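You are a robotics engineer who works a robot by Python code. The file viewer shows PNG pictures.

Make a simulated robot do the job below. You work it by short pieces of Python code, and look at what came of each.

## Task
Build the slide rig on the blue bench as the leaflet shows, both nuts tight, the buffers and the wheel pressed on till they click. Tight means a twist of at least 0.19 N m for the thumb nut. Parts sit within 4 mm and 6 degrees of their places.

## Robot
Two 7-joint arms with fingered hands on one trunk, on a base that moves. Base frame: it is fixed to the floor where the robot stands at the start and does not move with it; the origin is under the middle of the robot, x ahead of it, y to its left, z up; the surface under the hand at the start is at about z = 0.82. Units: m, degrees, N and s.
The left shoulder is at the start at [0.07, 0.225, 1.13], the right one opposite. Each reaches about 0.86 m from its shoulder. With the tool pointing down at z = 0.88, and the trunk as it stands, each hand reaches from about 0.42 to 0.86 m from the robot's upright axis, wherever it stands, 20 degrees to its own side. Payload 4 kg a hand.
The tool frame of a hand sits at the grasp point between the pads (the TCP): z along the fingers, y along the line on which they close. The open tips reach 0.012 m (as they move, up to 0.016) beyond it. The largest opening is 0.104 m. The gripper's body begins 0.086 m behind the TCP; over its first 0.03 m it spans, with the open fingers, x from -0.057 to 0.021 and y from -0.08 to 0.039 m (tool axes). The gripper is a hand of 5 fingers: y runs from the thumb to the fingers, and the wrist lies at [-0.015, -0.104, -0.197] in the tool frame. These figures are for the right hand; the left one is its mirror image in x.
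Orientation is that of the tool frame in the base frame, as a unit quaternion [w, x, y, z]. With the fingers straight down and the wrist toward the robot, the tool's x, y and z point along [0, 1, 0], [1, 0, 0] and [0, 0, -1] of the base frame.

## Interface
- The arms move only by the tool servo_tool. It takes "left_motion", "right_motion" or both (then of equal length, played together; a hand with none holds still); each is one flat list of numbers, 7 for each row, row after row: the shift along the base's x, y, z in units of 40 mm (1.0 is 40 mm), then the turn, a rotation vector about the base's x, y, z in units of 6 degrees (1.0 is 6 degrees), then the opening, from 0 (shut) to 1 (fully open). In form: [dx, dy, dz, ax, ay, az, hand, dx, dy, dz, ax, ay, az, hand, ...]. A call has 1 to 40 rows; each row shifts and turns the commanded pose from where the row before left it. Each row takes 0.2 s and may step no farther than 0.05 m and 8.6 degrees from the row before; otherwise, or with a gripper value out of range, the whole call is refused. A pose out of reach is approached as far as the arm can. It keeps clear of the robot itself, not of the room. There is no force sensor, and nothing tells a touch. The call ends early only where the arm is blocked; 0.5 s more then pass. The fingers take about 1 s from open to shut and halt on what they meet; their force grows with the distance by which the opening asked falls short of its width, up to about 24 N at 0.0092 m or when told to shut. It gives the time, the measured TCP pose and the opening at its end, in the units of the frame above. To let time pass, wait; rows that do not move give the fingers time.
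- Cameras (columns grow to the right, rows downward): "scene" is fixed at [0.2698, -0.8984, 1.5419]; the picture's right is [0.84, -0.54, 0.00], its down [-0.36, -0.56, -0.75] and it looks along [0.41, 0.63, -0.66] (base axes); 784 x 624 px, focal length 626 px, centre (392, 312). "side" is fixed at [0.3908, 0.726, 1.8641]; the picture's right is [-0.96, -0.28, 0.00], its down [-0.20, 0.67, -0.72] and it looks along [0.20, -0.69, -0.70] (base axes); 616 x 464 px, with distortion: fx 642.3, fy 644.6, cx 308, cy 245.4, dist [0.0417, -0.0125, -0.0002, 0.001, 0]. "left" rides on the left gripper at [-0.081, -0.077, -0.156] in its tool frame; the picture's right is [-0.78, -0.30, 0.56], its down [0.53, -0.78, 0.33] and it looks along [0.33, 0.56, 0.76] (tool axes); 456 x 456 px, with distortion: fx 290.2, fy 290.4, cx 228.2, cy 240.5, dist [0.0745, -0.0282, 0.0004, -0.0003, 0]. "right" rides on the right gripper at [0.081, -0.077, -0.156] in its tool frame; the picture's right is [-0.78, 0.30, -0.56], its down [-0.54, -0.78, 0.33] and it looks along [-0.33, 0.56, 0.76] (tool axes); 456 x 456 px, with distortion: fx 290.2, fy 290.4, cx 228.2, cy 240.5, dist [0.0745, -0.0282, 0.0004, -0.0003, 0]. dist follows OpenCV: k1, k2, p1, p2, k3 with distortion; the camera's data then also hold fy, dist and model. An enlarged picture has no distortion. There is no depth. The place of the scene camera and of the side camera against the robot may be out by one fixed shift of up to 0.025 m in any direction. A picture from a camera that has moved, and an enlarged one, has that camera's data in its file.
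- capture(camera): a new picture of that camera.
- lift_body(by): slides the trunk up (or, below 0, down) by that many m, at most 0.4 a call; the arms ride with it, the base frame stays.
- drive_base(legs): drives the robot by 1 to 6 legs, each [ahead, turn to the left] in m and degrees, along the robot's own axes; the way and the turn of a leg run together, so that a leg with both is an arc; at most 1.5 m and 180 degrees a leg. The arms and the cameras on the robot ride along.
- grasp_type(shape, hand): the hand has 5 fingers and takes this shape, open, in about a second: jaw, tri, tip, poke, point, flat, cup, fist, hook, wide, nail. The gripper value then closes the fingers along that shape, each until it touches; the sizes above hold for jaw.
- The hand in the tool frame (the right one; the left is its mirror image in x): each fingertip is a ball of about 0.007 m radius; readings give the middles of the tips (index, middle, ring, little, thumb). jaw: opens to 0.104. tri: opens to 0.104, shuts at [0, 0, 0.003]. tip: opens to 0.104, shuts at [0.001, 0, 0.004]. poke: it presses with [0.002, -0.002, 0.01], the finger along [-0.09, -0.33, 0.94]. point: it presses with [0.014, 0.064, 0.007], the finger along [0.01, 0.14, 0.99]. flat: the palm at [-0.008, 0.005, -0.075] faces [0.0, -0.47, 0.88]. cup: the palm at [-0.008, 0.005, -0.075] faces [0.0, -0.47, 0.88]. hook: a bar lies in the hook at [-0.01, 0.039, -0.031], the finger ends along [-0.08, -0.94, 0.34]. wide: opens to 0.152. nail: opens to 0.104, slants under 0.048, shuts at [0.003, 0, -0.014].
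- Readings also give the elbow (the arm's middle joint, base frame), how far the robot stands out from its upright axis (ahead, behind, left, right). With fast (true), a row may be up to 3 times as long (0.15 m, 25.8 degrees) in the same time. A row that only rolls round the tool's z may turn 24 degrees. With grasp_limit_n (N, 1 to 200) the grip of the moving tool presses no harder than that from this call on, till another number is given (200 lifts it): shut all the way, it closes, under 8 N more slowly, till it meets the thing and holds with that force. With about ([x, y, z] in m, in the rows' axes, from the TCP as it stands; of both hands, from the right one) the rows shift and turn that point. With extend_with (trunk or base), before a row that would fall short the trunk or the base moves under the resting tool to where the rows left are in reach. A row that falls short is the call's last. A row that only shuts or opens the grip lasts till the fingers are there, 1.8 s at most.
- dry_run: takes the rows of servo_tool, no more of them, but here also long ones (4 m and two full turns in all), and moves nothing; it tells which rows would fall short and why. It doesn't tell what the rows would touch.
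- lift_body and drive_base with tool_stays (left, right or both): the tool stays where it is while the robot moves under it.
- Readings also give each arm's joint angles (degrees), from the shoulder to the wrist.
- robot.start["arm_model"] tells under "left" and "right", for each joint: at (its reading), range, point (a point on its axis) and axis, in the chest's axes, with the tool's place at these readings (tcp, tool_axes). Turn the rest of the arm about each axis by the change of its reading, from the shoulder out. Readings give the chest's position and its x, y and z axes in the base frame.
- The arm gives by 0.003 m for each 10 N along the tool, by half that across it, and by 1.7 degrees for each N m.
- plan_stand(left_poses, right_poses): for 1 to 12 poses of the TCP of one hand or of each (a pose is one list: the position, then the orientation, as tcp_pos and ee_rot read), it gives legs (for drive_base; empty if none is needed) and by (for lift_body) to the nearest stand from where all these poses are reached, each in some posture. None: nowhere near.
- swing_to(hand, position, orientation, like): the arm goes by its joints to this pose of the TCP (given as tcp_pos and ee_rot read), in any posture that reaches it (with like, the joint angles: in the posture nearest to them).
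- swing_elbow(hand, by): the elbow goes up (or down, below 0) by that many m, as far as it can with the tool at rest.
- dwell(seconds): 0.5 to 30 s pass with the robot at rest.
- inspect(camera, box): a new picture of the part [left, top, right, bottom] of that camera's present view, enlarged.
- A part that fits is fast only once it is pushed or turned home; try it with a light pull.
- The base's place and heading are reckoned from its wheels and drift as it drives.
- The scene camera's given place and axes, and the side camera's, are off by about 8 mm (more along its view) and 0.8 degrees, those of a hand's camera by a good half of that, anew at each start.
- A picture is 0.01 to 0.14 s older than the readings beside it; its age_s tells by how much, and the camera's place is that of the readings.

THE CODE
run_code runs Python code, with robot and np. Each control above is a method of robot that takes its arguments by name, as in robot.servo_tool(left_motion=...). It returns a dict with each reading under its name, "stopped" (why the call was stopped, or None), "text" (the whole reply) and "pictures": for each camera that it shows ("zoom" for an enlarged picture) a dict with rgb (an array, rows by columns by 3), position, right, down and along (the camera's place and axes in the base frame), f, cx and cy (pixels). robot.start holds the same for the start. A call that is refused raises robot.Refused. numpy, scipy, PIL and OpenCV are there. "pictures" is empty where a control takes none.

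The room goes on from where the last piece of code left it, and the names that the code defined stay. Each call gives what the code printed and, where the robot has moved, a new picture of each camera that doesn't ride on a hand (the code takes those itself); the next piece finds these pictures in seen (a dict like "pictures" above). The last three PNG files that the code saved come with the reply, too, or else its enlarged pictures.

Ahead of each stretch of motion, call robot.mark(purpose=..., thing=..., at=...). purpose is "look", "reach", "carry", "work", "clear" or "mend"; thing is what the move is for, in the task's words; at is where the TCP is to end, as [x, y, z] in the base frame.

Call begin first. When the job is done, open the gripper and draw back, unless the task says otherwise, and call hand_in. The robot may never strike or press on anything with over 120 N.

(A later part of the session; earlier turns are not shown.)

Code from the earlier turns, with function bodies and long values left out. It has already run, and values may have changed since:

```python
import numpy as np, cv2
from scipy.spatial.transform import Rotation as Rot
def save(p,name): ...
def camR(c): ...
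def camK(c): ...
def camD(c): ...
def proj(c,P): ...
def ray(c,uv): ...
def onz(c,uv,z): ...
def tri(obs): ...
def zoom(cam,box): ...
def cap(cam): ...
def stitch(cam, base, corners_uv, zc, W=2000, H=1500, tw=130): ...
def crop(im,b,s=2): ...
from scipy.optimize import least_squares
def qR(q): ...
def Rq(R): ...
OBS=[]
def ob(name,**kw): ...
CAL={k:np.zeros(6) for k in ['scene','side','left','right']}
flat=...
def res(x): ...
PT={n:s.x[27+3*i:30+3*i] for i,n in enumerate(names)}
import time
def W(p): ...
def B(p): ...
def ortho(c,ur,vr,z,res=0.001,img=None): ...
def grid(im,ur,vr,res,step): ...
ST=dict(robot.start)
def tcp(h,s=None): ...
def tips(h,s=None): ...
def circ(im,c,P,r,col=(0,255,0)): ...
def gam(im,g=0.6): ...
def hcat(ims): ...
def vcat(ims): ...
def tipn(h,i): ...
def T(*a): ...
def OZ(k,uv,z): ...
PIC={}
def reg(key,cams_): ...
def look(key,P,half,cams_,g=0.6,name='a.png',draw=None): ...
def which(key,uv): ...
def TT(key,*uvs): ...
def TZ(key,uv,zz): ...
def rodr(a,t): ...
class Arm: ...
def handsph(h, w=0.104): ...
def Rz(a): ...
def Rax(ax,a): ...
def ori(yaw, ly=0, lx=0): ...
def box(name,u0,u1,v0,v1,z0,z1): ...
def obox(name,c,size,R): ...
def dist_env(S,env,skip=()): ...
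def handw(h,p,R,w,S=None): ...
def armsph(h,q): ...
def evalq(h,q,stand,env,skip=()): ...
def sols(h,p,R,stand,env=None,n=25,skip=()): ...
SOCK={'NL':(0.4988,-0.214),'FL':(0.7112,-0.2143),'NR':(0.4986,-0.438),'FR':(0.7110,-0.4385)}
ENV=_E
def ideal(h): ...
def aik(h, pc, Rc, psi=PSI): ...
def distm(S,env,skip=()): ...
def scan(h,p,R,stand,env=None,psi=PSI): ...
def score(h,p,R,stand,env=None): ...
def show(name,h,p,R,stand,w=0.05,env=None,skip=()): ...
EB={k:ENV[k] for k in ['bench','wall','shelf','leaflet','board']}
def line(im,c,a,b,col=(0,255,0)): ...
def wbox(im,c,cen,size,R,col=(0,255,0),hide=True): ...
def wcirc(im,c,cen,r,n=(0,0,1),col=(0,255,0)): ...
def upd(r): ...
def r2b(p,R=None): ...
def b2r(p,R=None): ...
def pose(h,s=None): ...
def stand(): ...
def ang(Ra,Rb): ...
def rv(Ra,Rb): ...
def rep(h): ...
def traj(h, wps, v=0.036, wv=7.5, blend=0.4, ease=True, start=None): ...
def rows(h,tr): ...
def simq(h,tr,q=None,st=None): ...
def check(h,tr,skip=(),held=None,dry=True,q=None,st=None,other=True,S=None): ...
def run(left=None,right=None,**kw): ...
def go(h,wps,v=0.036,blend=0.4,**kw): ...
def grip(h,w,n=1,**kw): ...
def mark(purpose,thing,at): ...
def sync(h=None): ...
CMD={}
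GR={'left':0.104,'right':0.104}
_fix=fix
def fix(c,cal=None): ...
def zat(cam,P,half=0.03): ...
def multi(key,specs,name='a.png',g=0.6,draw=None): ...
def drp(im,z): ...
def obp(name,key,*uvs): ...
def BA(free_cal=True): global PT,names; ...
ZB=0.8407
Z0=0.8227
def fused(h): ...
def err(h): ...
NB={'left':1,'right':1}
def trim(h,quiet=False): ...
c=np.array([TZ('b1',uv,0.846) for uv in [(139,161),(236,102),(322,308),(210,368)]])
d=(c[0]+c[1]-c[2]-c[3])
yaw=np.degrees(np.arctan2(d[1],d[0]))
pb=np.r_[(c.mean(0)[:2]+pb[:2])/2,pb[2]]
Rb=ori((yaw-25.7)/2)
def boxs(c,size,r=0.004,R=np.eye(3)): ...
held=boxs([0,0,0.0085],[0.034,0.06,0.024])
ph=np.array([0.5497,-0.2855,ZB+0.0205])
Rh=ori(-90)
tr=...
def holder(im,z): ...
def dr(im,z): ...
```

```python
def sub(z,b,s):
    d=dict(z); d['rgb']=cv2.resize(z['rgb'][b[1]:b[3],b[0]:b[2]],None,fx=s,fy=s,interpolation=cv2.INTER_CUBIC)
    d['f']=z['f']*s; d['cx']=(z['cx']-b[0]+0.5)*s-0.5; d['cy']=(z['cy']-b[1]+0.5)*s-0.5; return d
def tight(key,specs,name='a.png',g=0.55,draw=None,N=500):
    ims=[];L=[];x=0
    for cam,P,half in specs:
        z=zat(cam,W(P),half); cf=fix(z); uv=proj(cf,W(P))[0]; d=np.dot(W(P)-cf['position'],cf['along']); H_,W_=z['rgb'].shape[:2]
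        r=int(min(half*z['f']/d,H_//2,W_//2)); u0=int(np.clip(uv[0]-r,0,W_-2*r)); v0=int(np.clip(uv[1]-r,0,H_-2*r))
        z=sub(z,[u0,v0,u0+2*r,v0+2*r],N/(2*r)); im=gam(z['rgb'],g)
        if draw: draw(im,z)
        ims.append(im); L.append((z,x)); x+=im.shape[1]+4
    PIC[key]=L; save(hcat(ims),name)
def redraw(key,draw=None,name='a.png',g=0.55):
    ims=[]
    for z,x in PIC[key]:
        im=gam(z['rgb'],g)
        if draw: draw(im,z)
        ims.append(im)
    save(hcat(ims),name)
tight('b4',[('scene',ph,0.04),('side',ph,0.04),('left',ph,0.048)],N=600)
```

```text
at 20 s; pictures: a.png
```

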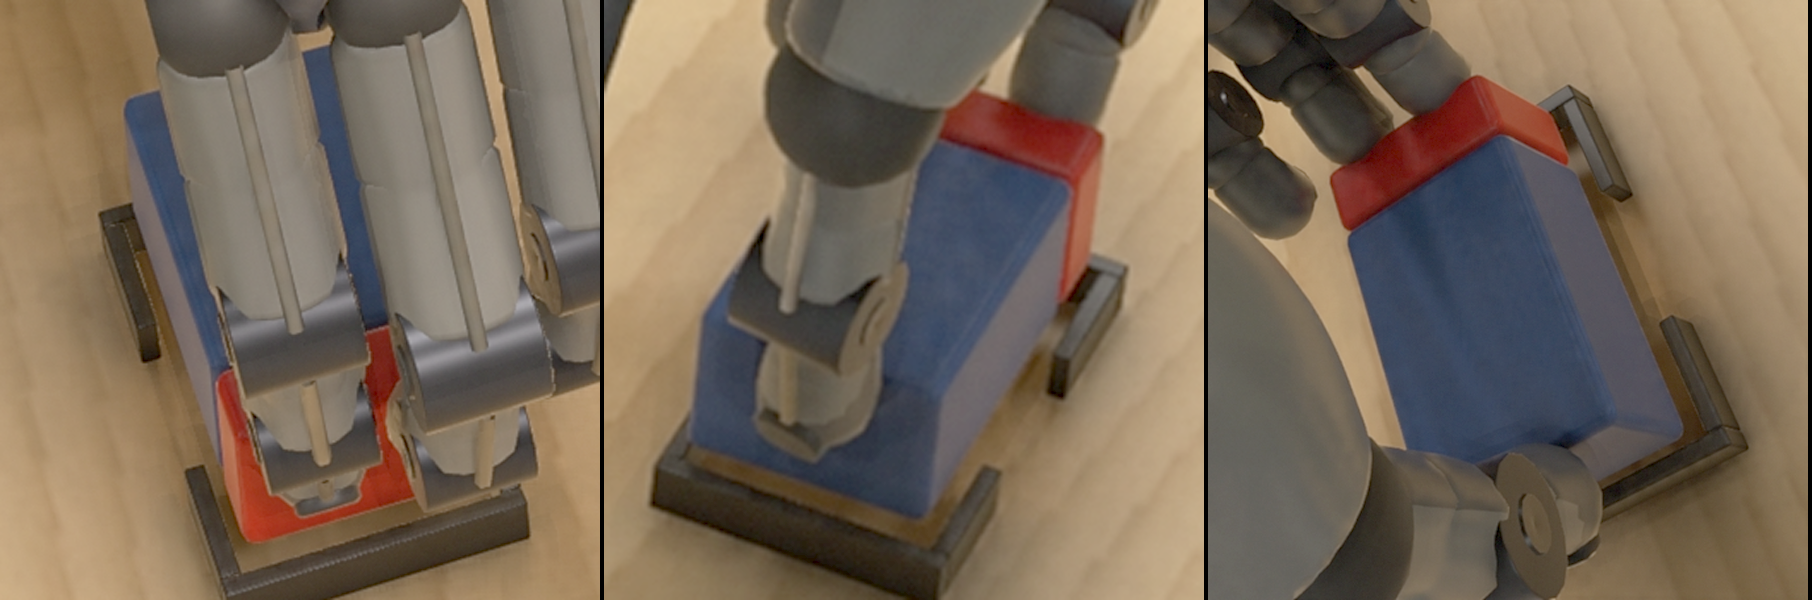

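```python
src=r'''
CAL['raw']=np.zeros(6)
def regcam(key,pairs,sig=0.0015):
    # bend one picture's camera a little so that known points fall on their pixels
    z,_=which(key,pairs[0][1]); c=dict(fix(z)); c['cam']='raw'; c.pop('off',None)
    def mk(x):
        d=_fix(c,{'raw':x}); return d
    def f(x):
        d=mk(x); return np.r_[np.concatenate([proj(d,W(P))[0]-which(key,uv)[1] for P,uv in pairs])/1.5,x[:3]/sig,x[3:]/np.radians(0.25)]
    s=least_squares(f,np.zeros(6),x_scale=0.001); d=mk(s.x)
    print('regcam',z['cam'],'before',f(np.zeros(6))[:-6].round(0)*1.5,'after',(s.fun[:-6]*1.5).round(0))
    PIC[key]=[((d if zz is z else zz),x) for zz,x in PIC[key]]
def fitpose(key,p0,R0,obs,sp=0.004,sr=4.,sig=0.0003,quiet=False):
    # obs: ('p',model point,uv) or ('e',a,b,radius,uv,uv..) ; returns pose in bench frame
    O=[]
    for o in obs:
        for uv in (o[2:] if o[0]=='p' else o[4:]):
            z,u=which(key,uv); cf=fix(z); O.append((o,B(cf['position']),B(ray(cf,u))))
    sp=np.broadcast_to(sp,3); sr=np.broadcast_to(sr,3)
    def mk(x): return p0+x[:3],Rot.from_rotvec(x[3:]).as_matrix()@R0
    def f(x):
        p,R=mk(x); r=[]
        for o,c,d in O:
            if o[0]=='p':
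                e=np.cross(p+R@np.array(o[1])-c,d); r+=list(e/sig)
            else:
                a=p+R@np.array(o[1]); t=R@(np.array(o[2])-np.array(o[1])); n=np.cross(t,d); n/=np.linalg.norm(n); s_=n@(c-a)
                if o[3]==0: r.append(s_/sig)
                elif o[3]>0:
                    sgn=np.sign(n@(a-p)) if np.linalg.norm(np.cross(a-p,t/np.linalg.norm(t)))>0.002 else np.sign(s_)
                    r.append((s_*sgn-o[3])/sig)
        return np.r_[r,x[:3]/sp,x[3:]/np.radians(sr)]
    s=least_squares(f,np.zeros(6),x_scale=0.001); p,R=mk(s.x); sd=np.sqrt(np.diag(np.linalg.inv(s.jac.T@s.jac)))
    if not quiet: print('fit p',p,'d mm',(s.x[:3]*1000).round(1),'d deg',np.degrees(s.x[3:]).round(2),'sd',(sd[:3]*1000).round(1),np.degrees(sd[3:]).round(1),'\n  res mm',(s.fun[:-6]*sig*1000).round(1))
    return p,R
def bedge(size,r,ax,s1,s2):
    # edge of a (rounded) box along axis ax at signs s1,s2 of the other two axes (in cyclic x,y,z order)
    h=np.array(size)/2-r; o=[i for i in range(3) if i!=ax]; a=np.zeros(3); a[o[0]]=s1*h[o[0]]; a[o[1]]=s2*h[o[1]]; b=a.copy(); a[ax]=-h[ax]; b[ax]=h[ax]
    return ('e',a,b,r)
def correct(h,pobj,Robj,ptar,Rtar):
    # TCP command that takes the held thing from its seen pose to the target pose
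    p,R=r2b(*CMD[h]); D=Rtar@Robj.T; return np.array(ptar)+D@(p-pobj),D@R
'''
open('fit.py','w').write(src); exec(src)
a=TT('b4',(99,214),(944,561)); b=TT('b4',(222,576),(1129,267)); print(a,b, TT('b4',(521,490),(654,462)) )
regcam('b4',[(a[:3],(1737,425)),(b[:3],(1577,85))])
sz=[0.034,0.06,0.024]; r_=0.002
obs=[bedge(sz,r_,1,-1,-1)+((140,228),(215,455),(1585,190),(1675,405),(945,497),(1055,315)),
 bedge(sz,r_,0,-1,-1)+((270,541),(400,502)),
 bedge(sz,r_,0,1,1)+((145,94),(318,49)),
 bedge(sz,r_,0,1,-1)+((710,452),(900,511),(1665,450),(1610,480)),
 bedge(sz,r_,1,1,1)+((1355,275),(1400,425),(715,295)),
 bedge(sz,r_,0,-1,1)+((1350,160),(1460,86),(985,93),(1085,120)),
 bedge(sz,r_,2,-1,1)+((127,130),(131,180)),
 bedge(sz,r_,2,1,1)+((700,330),(692,425)),
 bedge(sz,r_,2,-1,-1)+((1102,160),(1090,255),(1495,81),(1545,113))]
p,R=r2b(*CMD['left'])
pbat,Rbat=fitpose('b4',p+[0,0,-0.0105],np.eye(3),obs)
```

```text
[ 0.5298 -0.2532  0.8504  0.291 ] [ 0.5295 -0.3169  0.8514  0.0932] [ 0.5794 -0.2898  0.8133  3.3233]
regcam left before [-9. 27. -6. 15.] after [-1.  2.  1. -2.]
fit p [ 0.5517 -0.2849  0.8641] d mm [ 1.7  0.7 -2.4] d deg [1.24 1.94 0.66] sd [0.1 0.1 0.1] [0.4 0.5 0.2] 
  res mm [ 0.5  1.1 -0.8 -1.5  0.8  0.7  0.3  0.2 -0.8 -1.  -0.  -0.2  1.   1.   1.4  1.4 -0.5  0.5 -0.3 -0.1  0.3  0.2  0.2 -0.4 -0.6  0.7  0.7 -0.6 -1.2]
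at 20 s; pictures: none, as the robot has not moved
```

```python
print('bottom outer',OZ('hold_scene',(333,478),ZB),OZ('hold_scene',(507,426),ZB),OZ('hold_side',(338,296),ZB),OZ('hold_right',(81,243),ZB),OZ('hold_right',(183,105),ZB), TZ('b4',(940,599),ZB),TZ('b4',(650,505),ZB),TZ('b4',(529,537),ZB))
print('arm ends bottom',OZ('hold_scene',(281,322),ZB),OZ('hold_scene',(291,320),ZB),OZ('hold_scene',(439,276),ZB),OZ('hold_scene',(449,273),ZB))
for zt in [0.849,0.8505]:
    print(zt,'top outer',[OZ('hold_scene',uv,zt)[:2] for uv in [(256,236),(422,188),(331,457),(505,405)]],[OZ('hold_side',uv,zt)[:2] for uv in [(338,284),(403,183),(309,151)]])
def batobs(sz,r_):
    return [bedge(sz,r_,1,-1,-1)+((140,228),(215,455),(1585,190),(1675,405),(945,497),(1055,315)),
 bedge(sz,r_,0,-1,-1)+((270,541),(400,502)),
 bedge(sz,r_,0,1,1)+((145,94),(318,49)),
 bedge(sz,r_,0,1,-1)+((710,452),(900,511),(1665,450),(1610,480)),
 bedge(sz,r_,1,1,1)+((1355,275),(1400,425),(715,295)),
 bedge(sz,r_,0,-1,1)+((1350,160),(1460,86),(985,93),(1085,120)),
 bedge(sz,r_,2,-1,1)+((127,130),(131,180)),
 bedge(sz,r_,2,1,1)+((700,330),(692,425)),
 bedge(sz,r_,2,-1,-1)+((1102,160),(1090,255),(1495,81),(1545,113))]
for sz in [[0.034,0.058,0.024],[0.033,0.058,0.023],[0.034,0.058,0.023]]:
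    pbat,Rbat=fitpose('b4',p+[0,0,-0.0105],np.eye(3),batobs(sz,0.002))
```

```text
bottom outer [ 0.5299 -0.3175  0.8407] [ 0.5703 -0.3179  0.8407] [ 0.5308 -0.2552  0.8407] [ 0.5303 -0.2527  0.8407] [ 0.5713 -0.2531  0.8407] [ 0.5307 -0.2561  0.8407] [ 0.5711 -0.2544  0.8407] [ 0.5703 -0.3177  0.8407]
arm ends bottom [ 0.5299 -0.2719  0.8407] [ 0.5323 -0.2721  0.8407] [ 0.5679 -0.2721  0.8407] [ 0.5704 -0.2721  0.8407]
0.849 top outer [array([ 0.5299, -0.2521]), array([ 0.5702, -0.2522]), array([ 0.5301, -0.3178]), array([ 0.5702, -0.3182])] [array([ 0.5309, -0.2531]), array([ 0.53  , -0.3195]), array([ 0.5702, -0.3192])]
0.8505 top outer [array([ 0.5297, -0.2533]), array([ 0.5699, -0.2534]), array([ 0.5299, -0.3189]), array([ 0.57  , -0.3193])] [array([ 0.5305, -0.2515]), array([ 0.5296, -0.3179]), array([ 0.5697, -0.3176])]
fit p [ 0.5515 -0.2848  0.8643] d mm [ 1.6  0.8 -2.3] d deg [0.42 1.65 0.23] sd [0.1 0.1 0.1] [0.5 0.5 0.2] 
  res mm [ 0.5  0.9 -0.9 -1.5  0.8  0.5  1.5  1.3 -0.1 -0.3  0.7  0.2  1.9  2.   1.5  1.5 -0.5  1.1  0.5  0.3  0.8  0.3  0.5 -0.1 -0.3  0.6  0.7 -0.2 -0.9]
fit p [ 0.5513 -0.2848  0.8645] d mm [ 1.3  0.9 -2.1] d deg [ 0.03  2.25 -0.19] sd [0.1 0.1 0.1] [0.5 0.5 0.2] 
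  res mm [ 0.9  1.1 -0.5 -1.   1.3  0.8  2.1  1.8 -0.   0.1  1.   0.6  2.   2.1  2.3  2.3  0.2  1.2  0.7  0.4  1.   0.8  0.8  0.3  0.3  0.8  0.7 -0.  -0.9]
fit p [ 0.5515 -0.2848  0.8644] d mm [ 1.6  0.8 -2.2] d deg [-0.01  1.72  0.19] sd [0.1 0.1 0.1] [0.5 0.5 0.2] 
  res mm [ 0.6  1.  -0.7 -1.4  0.9  0.7  1.9  1.7  0.2  0.1  1.   0.5  2.   2.1  1.7  1.8 -0.3  1.3  0.7  0.5  1.   0.3  0.5 -0.2 -0.3  0.6  0.6 -0.2 -1. ]
at 20 s; pictures: none, as the robot has not moved
```

```python
ZB=0.8417
tight('b4',[('scene',ph,0.04),('side',ph,0.04),('left',ph,0.048)],N=600)
HC=np.array([0.55,-0.2856]); 
def holder(im,z):
    for s in(-1,1): wbox(im,z,[HC[0],HC[1]+s*0.0316,ZB+0.0042],[0.0403,0.0024,0.0084],0,(255,255,0))
    for s in(-1,1):
        for t in(-1,1): wbox(im,z,[HC[0]+t*0.019,HC[1]+s*0.0218,ZB+0.0042],[0.0024,0.017,0.0084],0,(255,255,0))
regcam('b4',[([0.5299,-0.2528,0.8501],(1733,426)),([0.5299,-0.3184,0.8501],(1573,85)),([0.5299,-0.2528,ZB],(1747,448))])
sz=[0.034,0.06,0.024]
pbat,Rbat=fitpose('b4',p+[0,0,-0.0105],np.eye(3),batobs(sz,0.0012))
def dr(im,z): holder(im,z); wbox(im,z,pbat,sz,Rbat)
redraw('b4',dr)
```

```text
regcam left before [-3.  28.5 -3.  12.   3.  12. ] after [-3.  9. -1. -1.  4. -8.]
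fit p [ 0.5514 -0.285   0.8638] d mm [ 1.5  0.6 -2.7] d deg [1.46 1.84 0.64] sd [0.1 0.1 0.1] [0.4 0.5 0.2] 
  res mm [ 0.1  0.7 -0.3 -0.8  0.3  0.1 -0.3 -0.4 -0.8 -1.1 -0.5 -0.7  0.7  0.8  0.6  0.3 -0.4  0.2 -0.4 -0.2  0.2 -0.2 -0.1 -0.3 -0.6  0.2  0.3 -0.3 -0.8]
at 20 s; pictures: a.png
```

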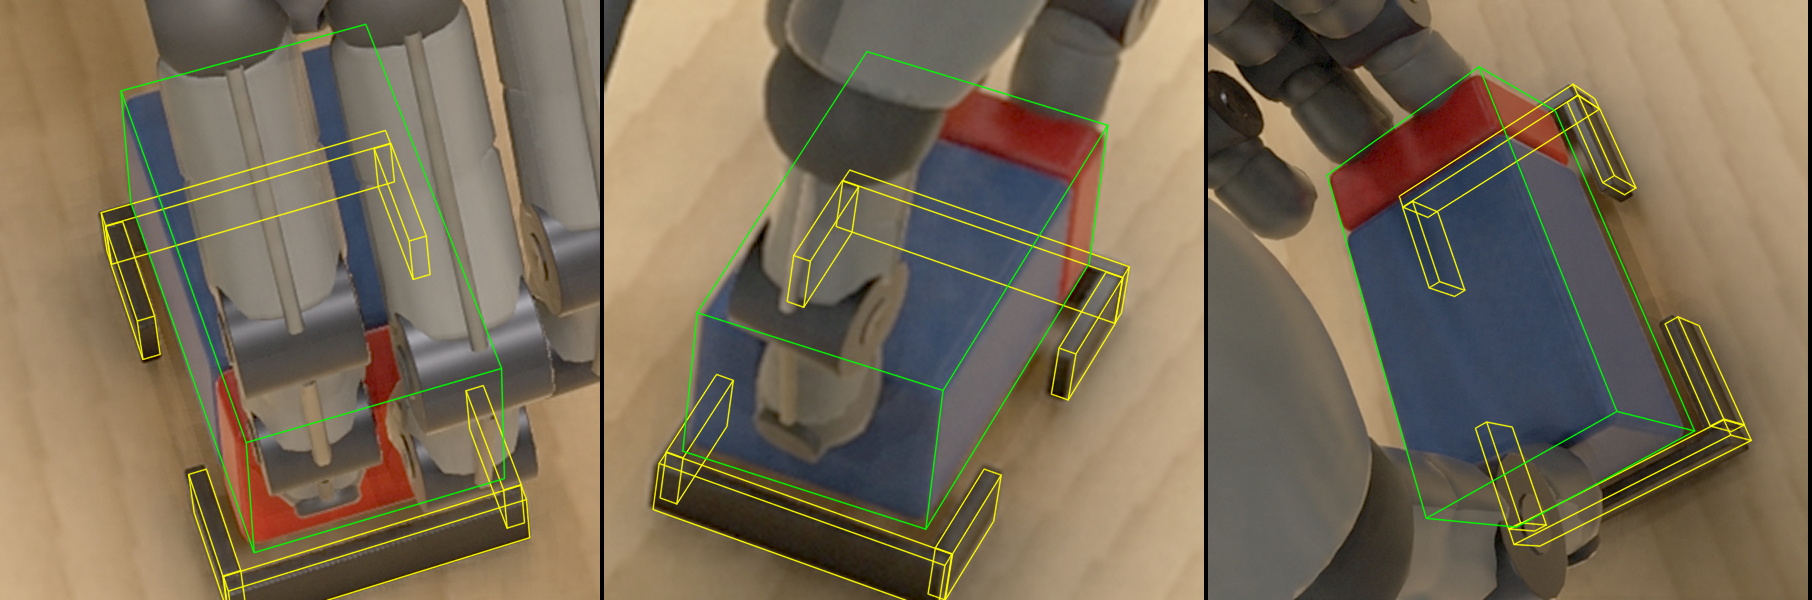

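```python
p1,R1=correct('left',pbat,Rbat,[HC[0],HC[1],pbat[2]],np.eye(3)); dz=ZB+0.012-pbat[2]; print(p1,dz)
run(left=[(p1,R1,GR['left'])]*2+[(p1+[0,0,dz*k],R1,GR['left']) for k in [0.2,0.4,0.6,0.8,1.0]])
def dr(im,z): wbox(im,z,[HC[0],HC[1],ZB+0.012],sz,0)
tight('b5',[('scene',ph-[0,0,0.01],0.04),('side',ph-[0,0,0.01],0.04),('left',ph-[0,0,0.01],0.048)],N=450,draw=dr); err('left'); print(ST['left_fingertips'])
```

```text
[ 0.5481 -0.2859  0.877 ] -0.010079069975428179
left t=21.4 tcp [ 0.5494 -0.2868  0.8735] err mm [ 1.4 -0.9  6.6] deg [-0.63  0.19  0.08] w 0.0530 q [46.8, 8.7, -70.9, 102.9, 45.2, -67.9, 3.2] el [0.569 0.126 0.989]
left reading-cmd (bench axes) [[1.4, -0.9, 6.6], [1.3, 0.4, 5.1], [0.6, -1.1, 5.0]] mean [ 1.1 -0.6  5.6]
[[-0.0068, 0.0326, 0.0041], [0.0108, 0.0326, 0.003], [0.0272, 0.028, -0.0002], [0.0431, 0.0296, -0.012], [-0.0001, -0.0355, 0.0033]]
at 21 s; pictures: scene, side, a.png
```

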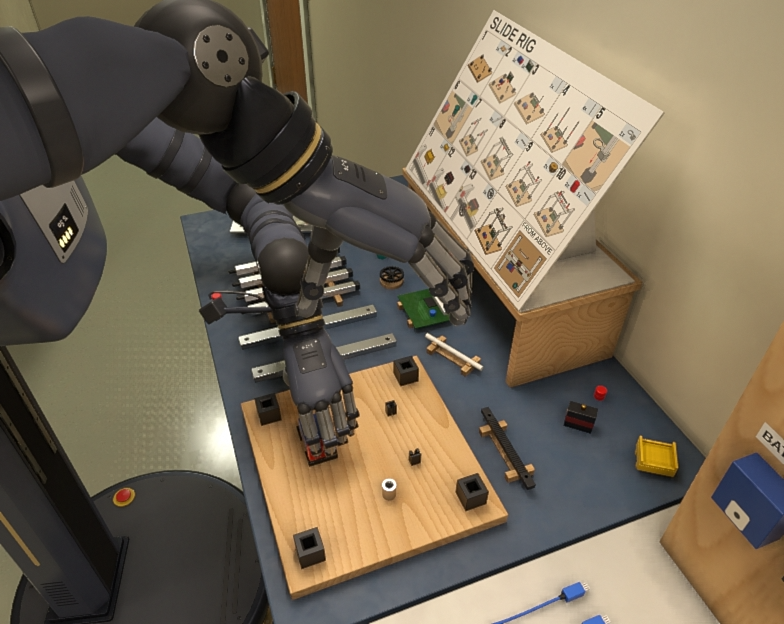

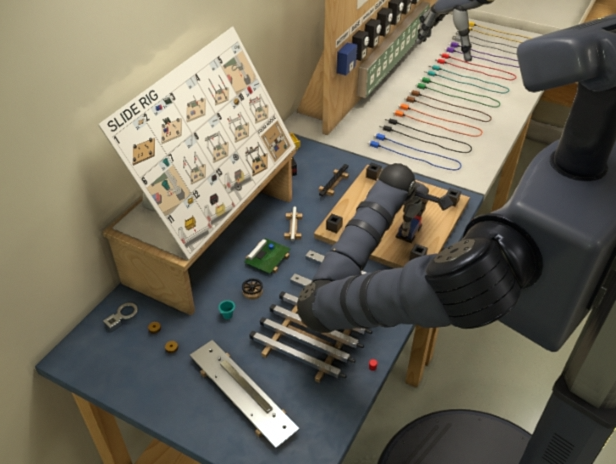

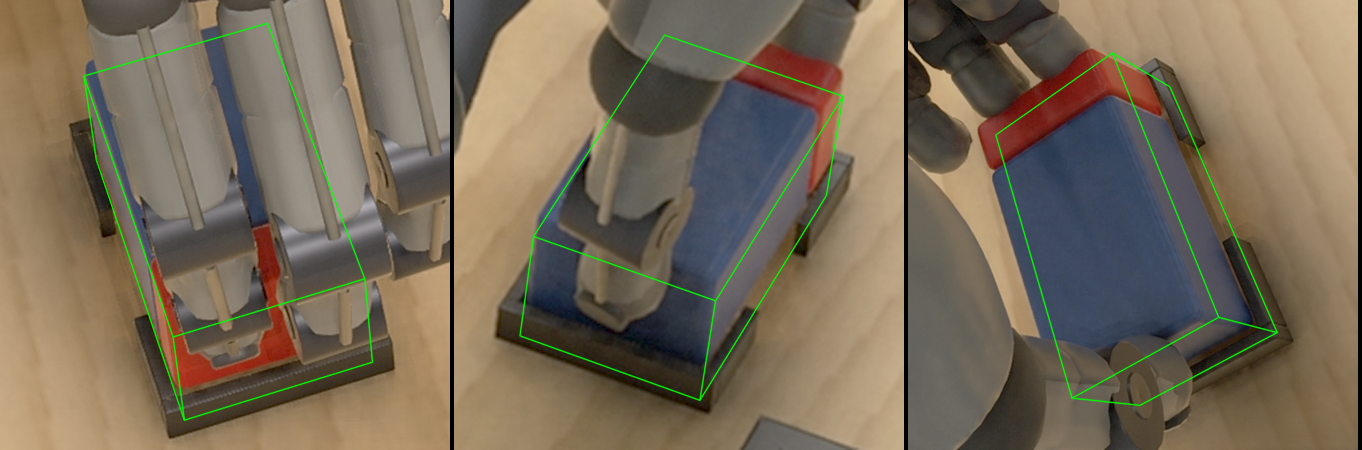

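```python
tight('b5',[('scene',[0.535,-0.312,0.855],0.018),('side',[0.545,-0.258,0.853],0.025),('left',[0.535,-0.26,0.85],0.02),('left',[0.533,-0.31,0.85],0.02)],N=480,g=0.5)
```

```text
at 21 s; pictures: a.png
```

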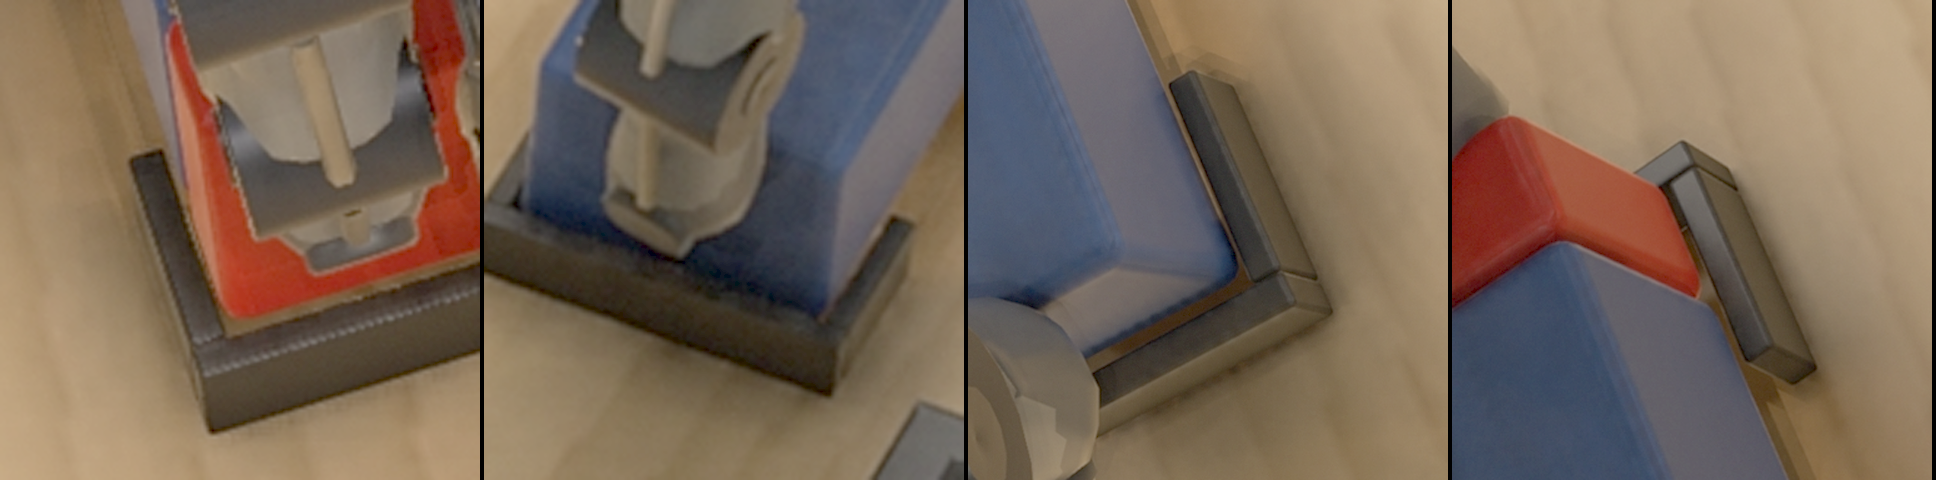

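```python
regcam('b5',[([0.5299,-0.2528,0.8501],(1297,305)),([0.5299,-0.2528,ZB],(1333,313)),([0.5299,-0.2722,0.8501],(1195,70)),([0.5323,-0.2722,0.8501],(1172,83))])
regcam('b5',[([0.5299,-0.3184,0.8501],(1685,141)),([0.5299,-0.299,ZB],(1817,368)),([0.5323,-0.299,0.8501],(1749,361))])
r_=0.0012
obs=[bedge(sz,r_,0,-1,-1)+((250,316),(440,272)),bedge(sz,r_,1,-1,-1)+((1130,5),(1235,255),(1665,205),(1700,280),(1730,335),(1785,470),(135,10),(180,170),(890,210),(955,90)),
 bedge(sz,r_,0,1,-1)+((1095,347),(1220,285)),bedge(sz,r_,2,-1,-1)+((1520,118),(1650,180)),bedge(sz,r_,2,1,1)+((538,70),(522,195)),bedge(sz,r_,0,-1,1)+((1460,150),(1495,121)),bedge(sz,r_,1,1,1)+((550,50),(575,10))]
pbat,Rbat=fitpose('b5',np.array([0.55,-0.2856,0.86]),np.eye(3),obs)
for sx in(-1,1):
    for sy in(-1,1): print(sx,sy,pbat+Rbat@(np.array([sx,sy,-1])*np.array(sz)/2))
def dr(im,z): holder(im,z); wbox(im,z,pbat,sz,Rbat)
redraw('b5',dr)
```

```text
regcam left before [-1.5 -9.   6.  -6.   6.  10.5  6.  10.5] after [-4. -5.  4. -2.  1.  4. -0.  4.]
regcam left before [  1.5   0.    3.  -10.5  -3.  -16.5] after [ 0.  6.  4. -0. -4. -5.]
fit p [ 0.5502 -0.2861  0.8601] d mm [ 0.2 -0.5  0.1] d deg [-5.82 -1.74 -0.96] sd [0.1 0.2 0.3] [1.  0.7 0.3] 
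  res mm [-0.6  0.5 -0.1 -0.5 -0.1  0.   0.4  0.  -0.2  0.4 -0.  -0.7 -0.4 -0.4 -0.3  0.  -0.3 -0.3 -0.6 -0.2 -0.2 -0.2]
-1 -1 [ 0.533  -0.3169  0.8506]
-1 1 [ 0.5341 -0.2573  0.8446]
1 -1 [ 0.5669 -0.3174  0.8517]
1 1 [ 0.568  -0.2578  0.8456]
at 21 s; pictures: a.png
```

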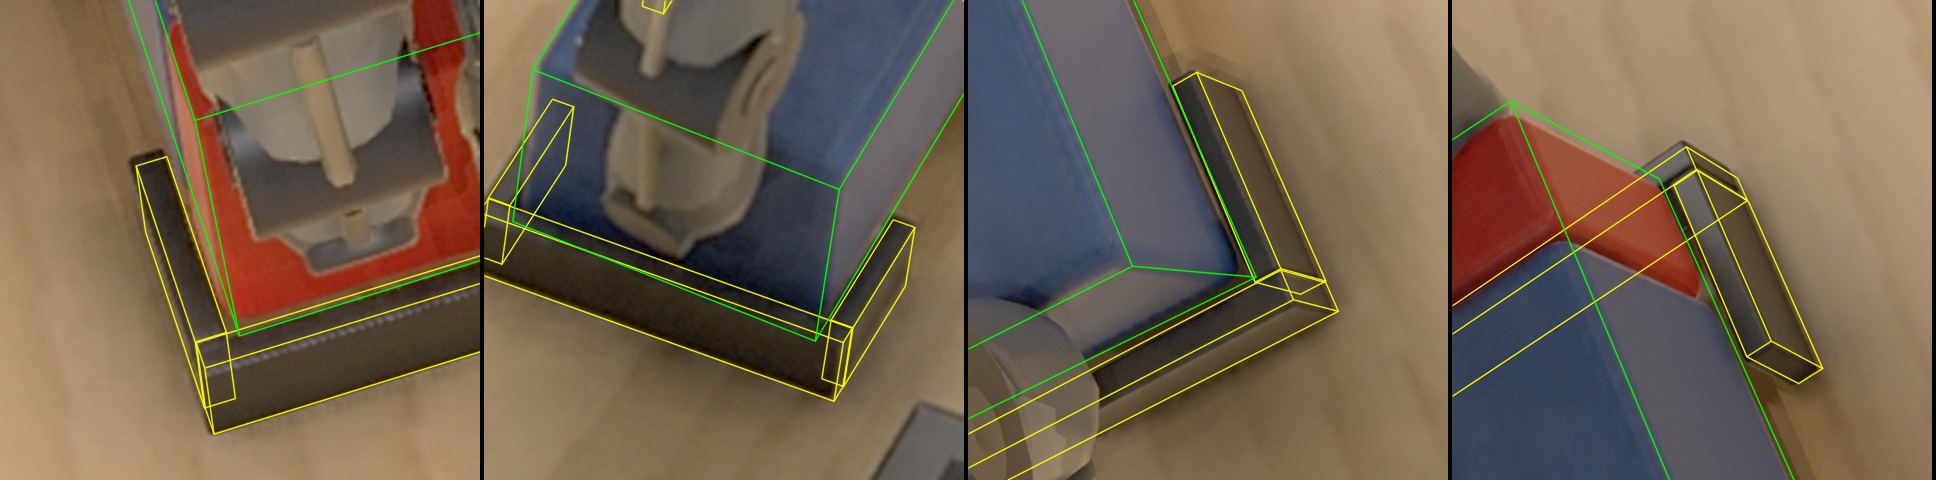

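```python
p,R=r2b(*CMD['left']); g=GR['left']
mark('carry','battery',p+[0,0.002,0])
run(left=[(p+[0,0,0.005],R,g),(p+[-0.0002,0.001,0.0065],R,g),(p+[-0.0003,0.002,0.006],R,g),(p+[-0.0003,0.002,0.004],R,g),(p+[-0.0003,0.002,0.002],R,g),(p+[-0.0003,0.0018,0.0],R,g)])
def dr(im,z): wbox(im,z,[HC[0],HC[1],ZB+0.012],sz,0)
tight('b5',[('scene',ph-[0,0,0.01],0.04),('side',ph-[0,0,0.01],0.04),('left',ph-[0,0,0.01],0.048)],N=450,draw=dr); err('left'); print(ST['left_fingertips'])
```

```text
left t=22.9 tcp [ 0.549  -0.2854  0.868 ] err mm [ 1.3 -1.4  1.1] deg [-0.06  0.25  0.08] w 0.0523 q [46.6, 8.9, -71.2, 102.8, 45.1, -68.0, 3.2] el [0.567 0.123 0.99 ]
left reading-cmd (bench axes) [[1.2, -1.4, 1.1], [0.7, -0.4, 0.7], [2.6, -0.7, 0.8]] mean [ 1.5 -0.8  0.9]
[[-0.0048, 0.0346, 0.0036], [0.0096, 0.0346, 0.0045], [0.0272, 0.028, -0.0002], [0.0431, 0.0296, -0.012], [0.0003, -0.0355, 0.0033]]
at 23 s; pictures: scene, side, a.png
```

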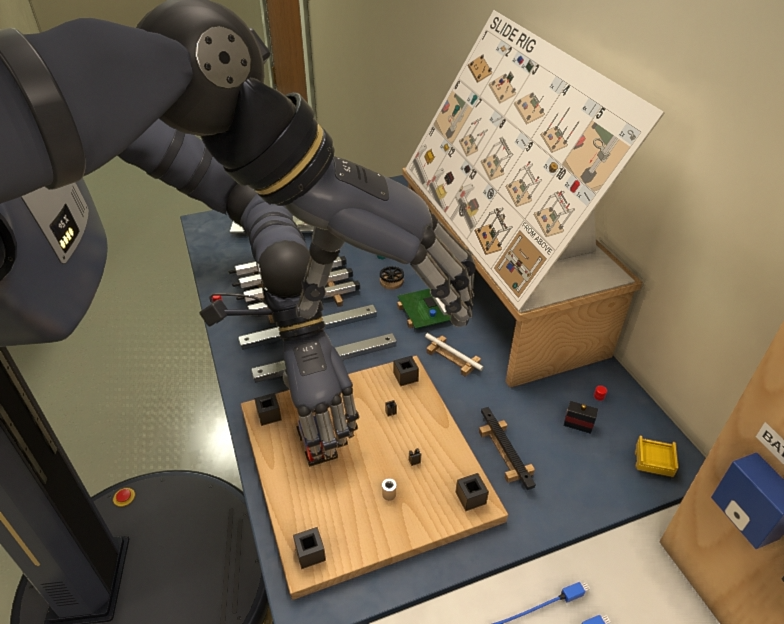

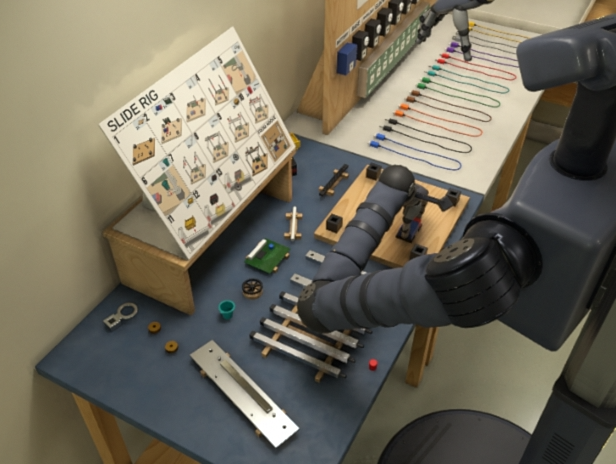

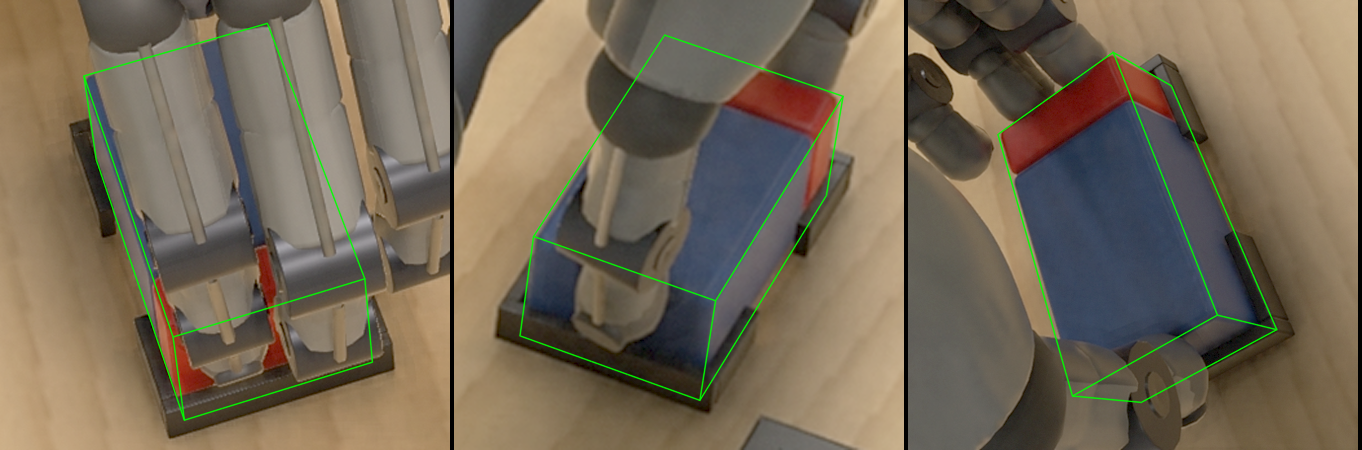

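```python
def sockdraw(im,z):
    for k,(u,v) in SOCK.items(): wbox(im,z,[u,v,ZB+0.0145],[0.029,0.029,0.029],0,(255,255,0))
multi('c3',[('left',[0.4988,-0.214,0.86],0.03),('left',[0.4986,-0.438,0.86],0.04),('left',[0.615,-0.396,0.86],0.04),('right',[0.77,-0.44,0.86],0.06)],'a.png',g=0.5)
tight('c4',[('scene',[0.4988,-0.214,0.86],0.03),('side',[0.4988,-0.214,0.86],0.03),('scene',[0.711,-0.4385,0.86],0.03),('side',[0.711,-0.4385,0.86],0.03)],'b.png',g=0.5,N=450)
tight('c5',[('scene',[0.4986,-0.438,0.86],0.03),('side',[0.4986,-0.438,0.86],0.03),('scene',[0.7112,-0.2143,0.86],0.03),('side',[0.7112,-0.2143,0.86],0.03)],'c.png',g=0.5,N=450)
```

```text
at 23 s; pictures: a.png, b.png, c.png
```

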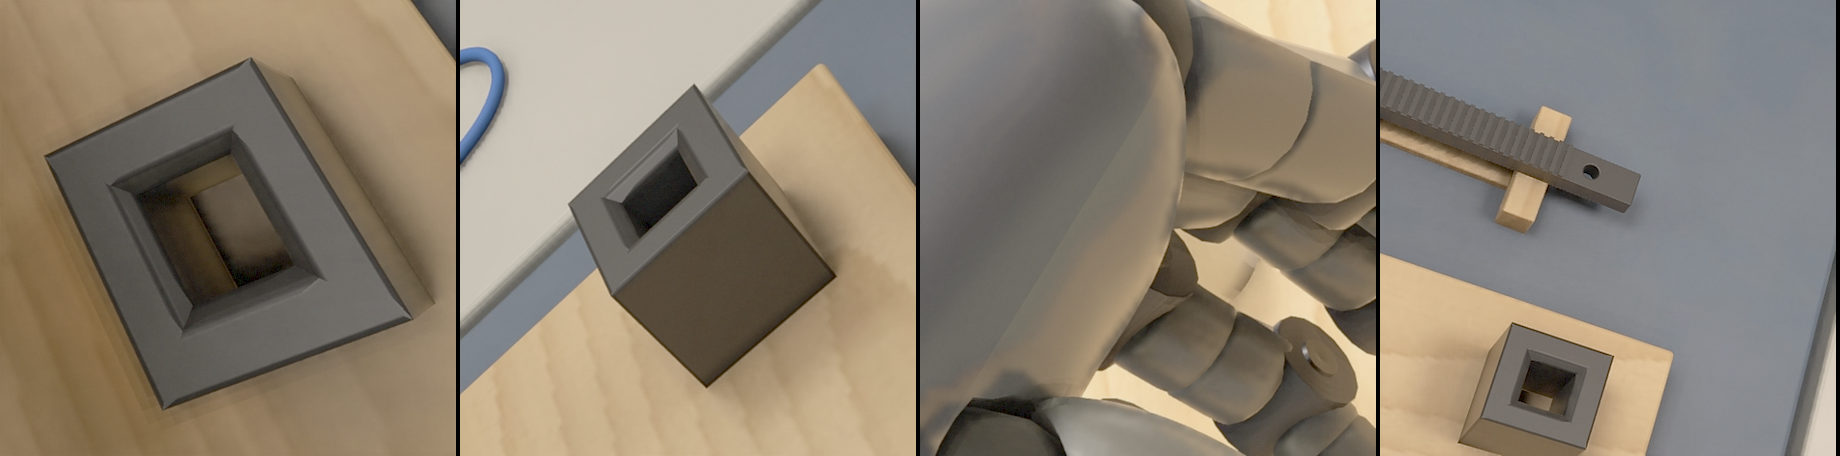

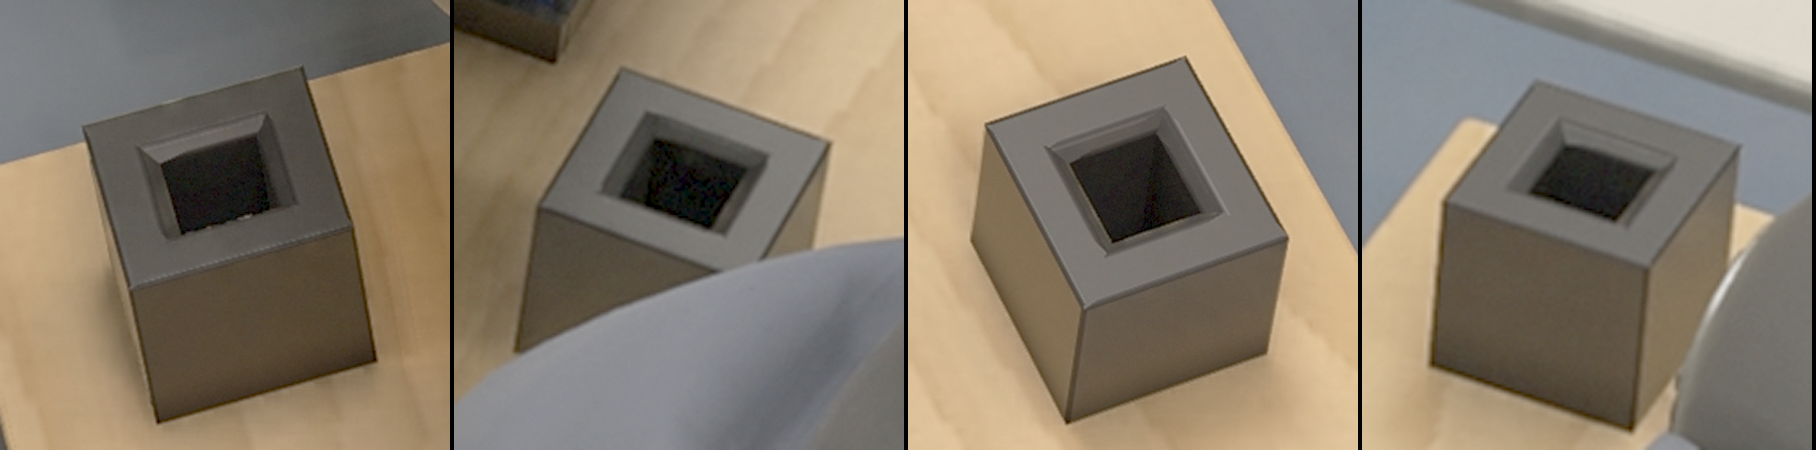

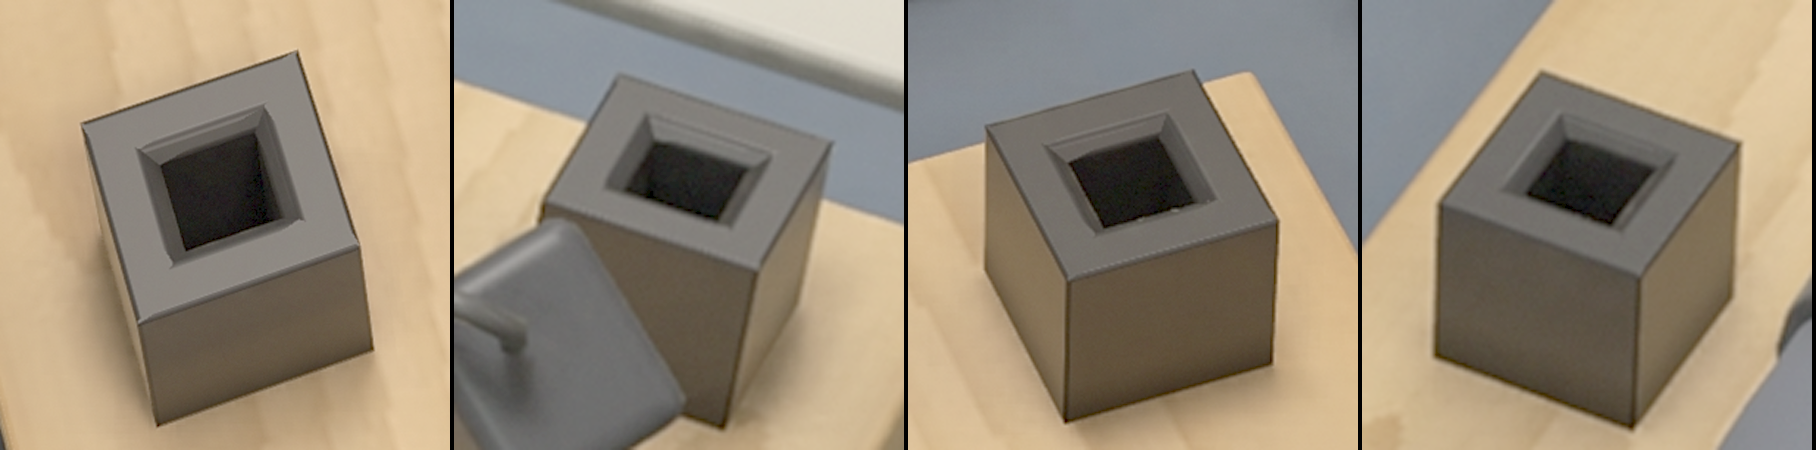

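```python
OBS[:]=[o for o in OBS if not o[0].startswith('NR_')]; flat[:]=[f for f in flat if not f[0].startswith('NR_')]
def add4(s,key,**kw):
    for k,uv in kw.items(): obp('c%s_%s'%(s,k),key,uv)
add4('NL','c4',nl=(138,147),fl=(268,113),fr=(297,205),nr=(166,239)); add4('NL','c4',fr=(647,112),nr=(771,155),nl=(727,237),fl=(601,193)); add4('NL','c3',fr=(107,184),nr=(234,126),nl=(325,279),fl=(182,334))
add4('FR','c4',nl=(1046,148),fl=(1165,107),fr=(1224,212),nr=(1106,255)); add4('FR','c4',fr=(1562,118),nr=(1677,157),nl=(1624,229),fl=(1508,190)); add4('FR','c3',fl=(1527,347),fr=(1587,366),nr=(1571,423),nl=(1510,406))
add4('NR','c5',nl=(136,149),fl=(265,106),fr=(303,220),nr=(172,265)); add4('NR','c5',fr=(649,115),nr=(772,152),nl=(729,226),fl=(605,188)); add4('NR','c3',fr=(603,199),nr=(680,128),nl=(708,176),fl=(631,251)); add4('NR','c1',fl=(1544,128),fr=(1620,135),nr=(1595,214),nl=(1519,208))
add4('FL','c5',nl=(1043,145),fl=(1167,113),fr=(1217,201),nr=(1094,234)); add4('FL','c5',fr=(1562,113),nr=(1677,155),nl=(1620,235),fl=(1503,192))
obp('rack_r','c3',(1591,171))
flat.append(['c%s_%s'%(s,k) for s in SOCK for k in ['nl','fl','fr','nr']])
for _,c,_u in OBS:
    if c['cam']=='raw': print('raw!')
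t=time.time(); BA(); print(time.time()-t)
for s in SOCK:
    c=np.array([B(PT['c%s_%s'%(s,k)]) for k in ['nl','fl','fr','nr']]); print(s,c.mean(0),np.ptp(c,axis=0))
print(B(PT['b_nl']),B(PT['nutA']),B(PT['bar1_hf']),B(PT['pcb_nl']))
print(TZ('c4',(159,422),0.8417),TZ('c5',(159,425),0.8417),TT('c5',(1272,364),(1437,356)) )
```

```text
scene [ -1.3276 -10.4217  -1.7688] [ 0.0075 -0.4199  0.0272]
side [ -5.2053  -9.6533 -12.4703] [ 0.1648 -0.1144 -0.055 ]
left [-0.1497  1.5508  2.0204] [-0.5583  0.2015  0.1265]
right [0.0357 4.6924 4.2265] [0.477  0.0537 0.6268]
off [0.0015 0.0004 0.     0.4882]
rms 0.8274598761179625 [('pcb_fr', 'left', array([-1.7, -2.6])), ('b_nr', 'scene', array([-2.9,  0.4])), ('cFR_fl', 'side', array([-2.6, -0.7]))]
known [-2.3  0.3 -0.4  0.2  0.9 -0.8 -0.3  0.5  0.3  0.4  1.3 -0.1 -2.  -0.2  0.1 -0.4  0.9 -0.6  0.3  0.2 -0.7 -1.5 -0.3 -0.1 -0.5 -0.3 -0.1  0.1  0.5 -0.5]
grp [[0.4, 0.2, -0.2], [0.1, -0.2, -0.2], [0.2, -0.1, 0.3], [-0.0, -0.1, -0.0], [0.5, 0.2, 0.0], [-0.1, -0.0, 0.1], [-0.4, -0.1, -0.2]]
{'b_nl': [0.3, 0.3, 1.2], 'b_fr': [-0.7, 0.8, 1.2], 'nutB': [-0.5, -0.8, 1.6], 'pcb_nl': [0.3, -0.3, 1.2]}
9.597410202026367
NL [ 0.4991 -0.2136  0.87  ] [0.0178 0.0174 0.0003]
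FL [ 0.7109 -0.2138  0.87  ] [0.0175 0.0176 0.0001]
NR [ 0.4988 -0.4374  0.87  ] [0.0175 0.0173 0.0003]
FR [ 0.7106 -0.4376  0.87  ] [0.0173 0.0174 0.0003]
[ 0.4655 -0.1756  0.8409] [0.8435 0.2435 0.8364] [ 0.7123 -0.037   0.8348] [ 0.7727 -0.021   0.8355]
[ 0.4845 -0.2277  0.8417] [ 0.4842 -0.4518  0.8417] [ 0.7327 -0.215   0.8262  0.6088]
at 23 s; pictures: none, as the robot has not moved
```

```python
SOCK={'NL':(0.4991,-0.2136),'FL':(0.7109,-0.2138),'NR':(0.4988,-0.4374),'FR':(0.7106,-0.4376)}; ZS=0.870; ZB=0.8418; Z0=0.823
z=PIC['b2'][0][0]; pc,Rc=r2b(*z['cmd'])
r_=0.0012
obs=[bedge(sz,r_,1,1,1)+((122,190),(157,335)),bedge(sz,r_,0,-1,1)+((118,138),(210,76)),bedge(sz,r_,1,-1,-1)+((288,147),(355,315)),bedge(sz,r_,2,-1,-1)+((230,76),(262,100)),bedge(sz,r_,0,1,-1)+((350,340),(315,357)),bedge(sz,0,1,-1,1)+((245,130),(305,310))]
p_,R_=fitpose('b2',pc+[0,0,-0.01],Rz(64),obs); print(Rc.T@(p_-pc))
```

```text
fit p [0.9097 0.3248 0.8704] d mm [ 1.7  1.4 -2.8] d deg [ 2.4   3.3  -0.06] sd [0.5 0.2 0.8] [0.8 1.2 0.6] 
  res mm [-0.1 -0.2 -0.   0.2 -0.2  0.1  0.  -0.2  0.1 -0.   0.4 -0.4]
[0.002  0.0009 0.0128]
at 23 s; pictures: none, as the robot has not moved
```

```python
p,R=r2b(*CMD['left'])
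mark('clear','battery',p+[0,0,0.06])
run(left=[(p+[0,0,0.0005],R,0.07)]*2+traj('left',[(p+[0.005,0.005,0.035],R,0.08,0.02),(p+[0.05,0.05,0.075],R,0.104)],start=(p,R,0.07)))
obox('battery',[0.55,-0.2856,ZB+0.012],[0.034,0.06,0.024],0)
mark('reach','circuit board',[0.795,-0.066,0.837])
r=upd(robot.grasp_type(shape='tri',hand='left')); print(ST['left_fingertips'],ST['left_grip_width'])
c=np.array([B(PT[k]) for k in ['pcb_nl','pcb_fl','pcb_fr','pcb_nr']]); print(c)
PC=c.mean(0)-[0,0,0.0008]; d=(c[1]+c[2]-c[0]-c[3]); e=(c[0]+c[1]-c[2]-c[3]); yw=(np.degrees(np.arctan2(d[1],d[0]))+np.degrees(np.arctan2(e[1],e[0]))-90)/2; print(PC,yw); RP=Rz(yw)
st=stand()
for ly in [-6,-10,-14]:
    show('pick %d'%ly,'left',PC+RP@[-0.013,0,0.002],RP@ori(-90,ly),st,0.1,skip=['pcb','bench','conn'])
RFIN=Rax([0,1,0],-90)
GA=(np.array([-0.013,0,0.002]),ori(-90,-10)); GB=(np.array([0.0305,0.002,0.0034]),RFIN.T@ori(0))
res=[]
for u in [0.56,0.62,0.68]:
  for v in [-0.28,-0.2,-0.12]:
    for z_ in [1.0,1.06]:
      for yaw in [0,-30,-60,-90]:
        for tl in [45,65,90]:
            Rp=Rz(yaw)@Rax([0,1,0],-tl); P=np.array([u,v,z_])
            a=(P+Rp@GA[0],Rp@GA[1]); b=(P+Rp@GB[0],Rp@GB[1])
            da=dist_env(handw('left',*a,0.09),ENV)[0]; db=dist_env(handw('right',*b,0.03),ENV)[0]
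            if min(da,db)<0.03: continue
            res.append((round(min(score('left',*a,st,EB),score('right',*b,st,EB)),2),u,v,z_,yaw,tl))
res.sort(reverse=True); print(res[:14])
a=handw('left',*GA,0.09); b=handw('right',*GB,0.03); D=np.linalg.norm(a[:,None,:3]-b[None,:,:3],axis=2)-a[:,None,3]-b[None,:,3]; print(D.min(),np.unravel_index(D.argmin(),D.shape))
multi('h1',[('scene',p+[0.05,0.05,0.12],0.08),('side',p+[0.05,0.05,0.12],0.08)])
```

```text
left t=26.0 tcp [ 0.5977 -0.2351  0.942 ] err mm [ 0.3 -0.8  0.1] deg [-0.17  0.24  0.08] w 0.0978 q [53.3, 16.5, -62.5, 108.8, 57.7, -74.6, -0.4] el [0.596 0.165 1.027]
[[-0.0083, 0.0592, 0.002], [0.0093, 0.0585, 0.0039], [0.0247, -0.0076, -0.0502], [0.0375, -0.0088, -0.0549], [-0.0002, -0.0583, 0.0014]] 0.0973
[[ 0.7727 -0.021   0.8355]
 [ 0.8425 -0.0222  0.8354]
 [ 0.8388 -0.1119  0.8355]
 [ 0.7703 -0.1097  0.8356]]
[ 0.8061 -0.0662  0.8347] -1.6796115292415479
pick -6    l hand 5 tube[8] | 
      b0 psi -14..135 best 0 q [  31    0    0   81 -145   96  109] lim 19 body 48 env 36 shelf el [0.5  0.11 0.94]
      b1 psi -20..130 best 0 q [ 31   0   0  81  35 -96 -71] lim 19 body 48 env 36 shelf el [0.5  0.11 0.94]
pick -10   l hand 5 tube[7] | 
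      b0 psi -14..135 best 14 q [  29   10  -12   85 -135   87  115] lim 28 body 75 env 46 shelf el [0.51 0.16 0.94]
      b1 psi -20..130 best 14 q [ 29  10 -12  85  45 -87 -65] lim 28 body 75 env 46 shelf el [0.51 0.16 0.94]
pick -14   l hand 5 tube[7] | 
      b0 psi -14..130 best 25 q [  29   16  -19   88 -130   80  119] lim 34 body 93 env 57 shelf el [0.51 0.2  0.94]
      b1 psi -14..130 best 25 q [ 29  16 -19  88  50 -80 -61] lim 35 body 93 env 57 shelf el [0.51 0.2  0.94]
[(np.float64(1.95), 0.68, -0.12, 1.06, -90, 45), (np.float64(1.95), 0.68, -0.12, 1.0, -90, 45), (np.float64(1.87), 0.68, -0.2, 1.06, -90, 45), (np.float64(1.83), 0.68, -0.2, 1.0, -90, 45), (np.float64(1.79), 0.68, -0.2, 1.0, -60, 45), (np.float64(1.79), 0.62, -0.12, 1.06, -90, 45), (np.float64(1.77), 0.68, -0.28, 1.0, -90, 45), (np.float64(1.7), 0.62, -0.12, 1.0, -90, 45), (np.float64(1.7), 0.62, -0.2, 1.06, -90, 45), (np.float64(1.7), 0.62, -0.28, 1.0, -90, 45), (np.float64(1.67), 0.68, -0.28, 1.0, -60, 45), (np.float64(1.64), 0.68, -0.28, 1.0, -60, 65), (np.float64(1.63), 0.68, -0.2, 1.06, -60, 45), (np.float64(1.63), 0.62, -0.12, 1.0, -90, 65)]
0.02572327845758493 (np.int64(26), np.int64(26))
at 29 s; pictures: scene, side, a.png
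```

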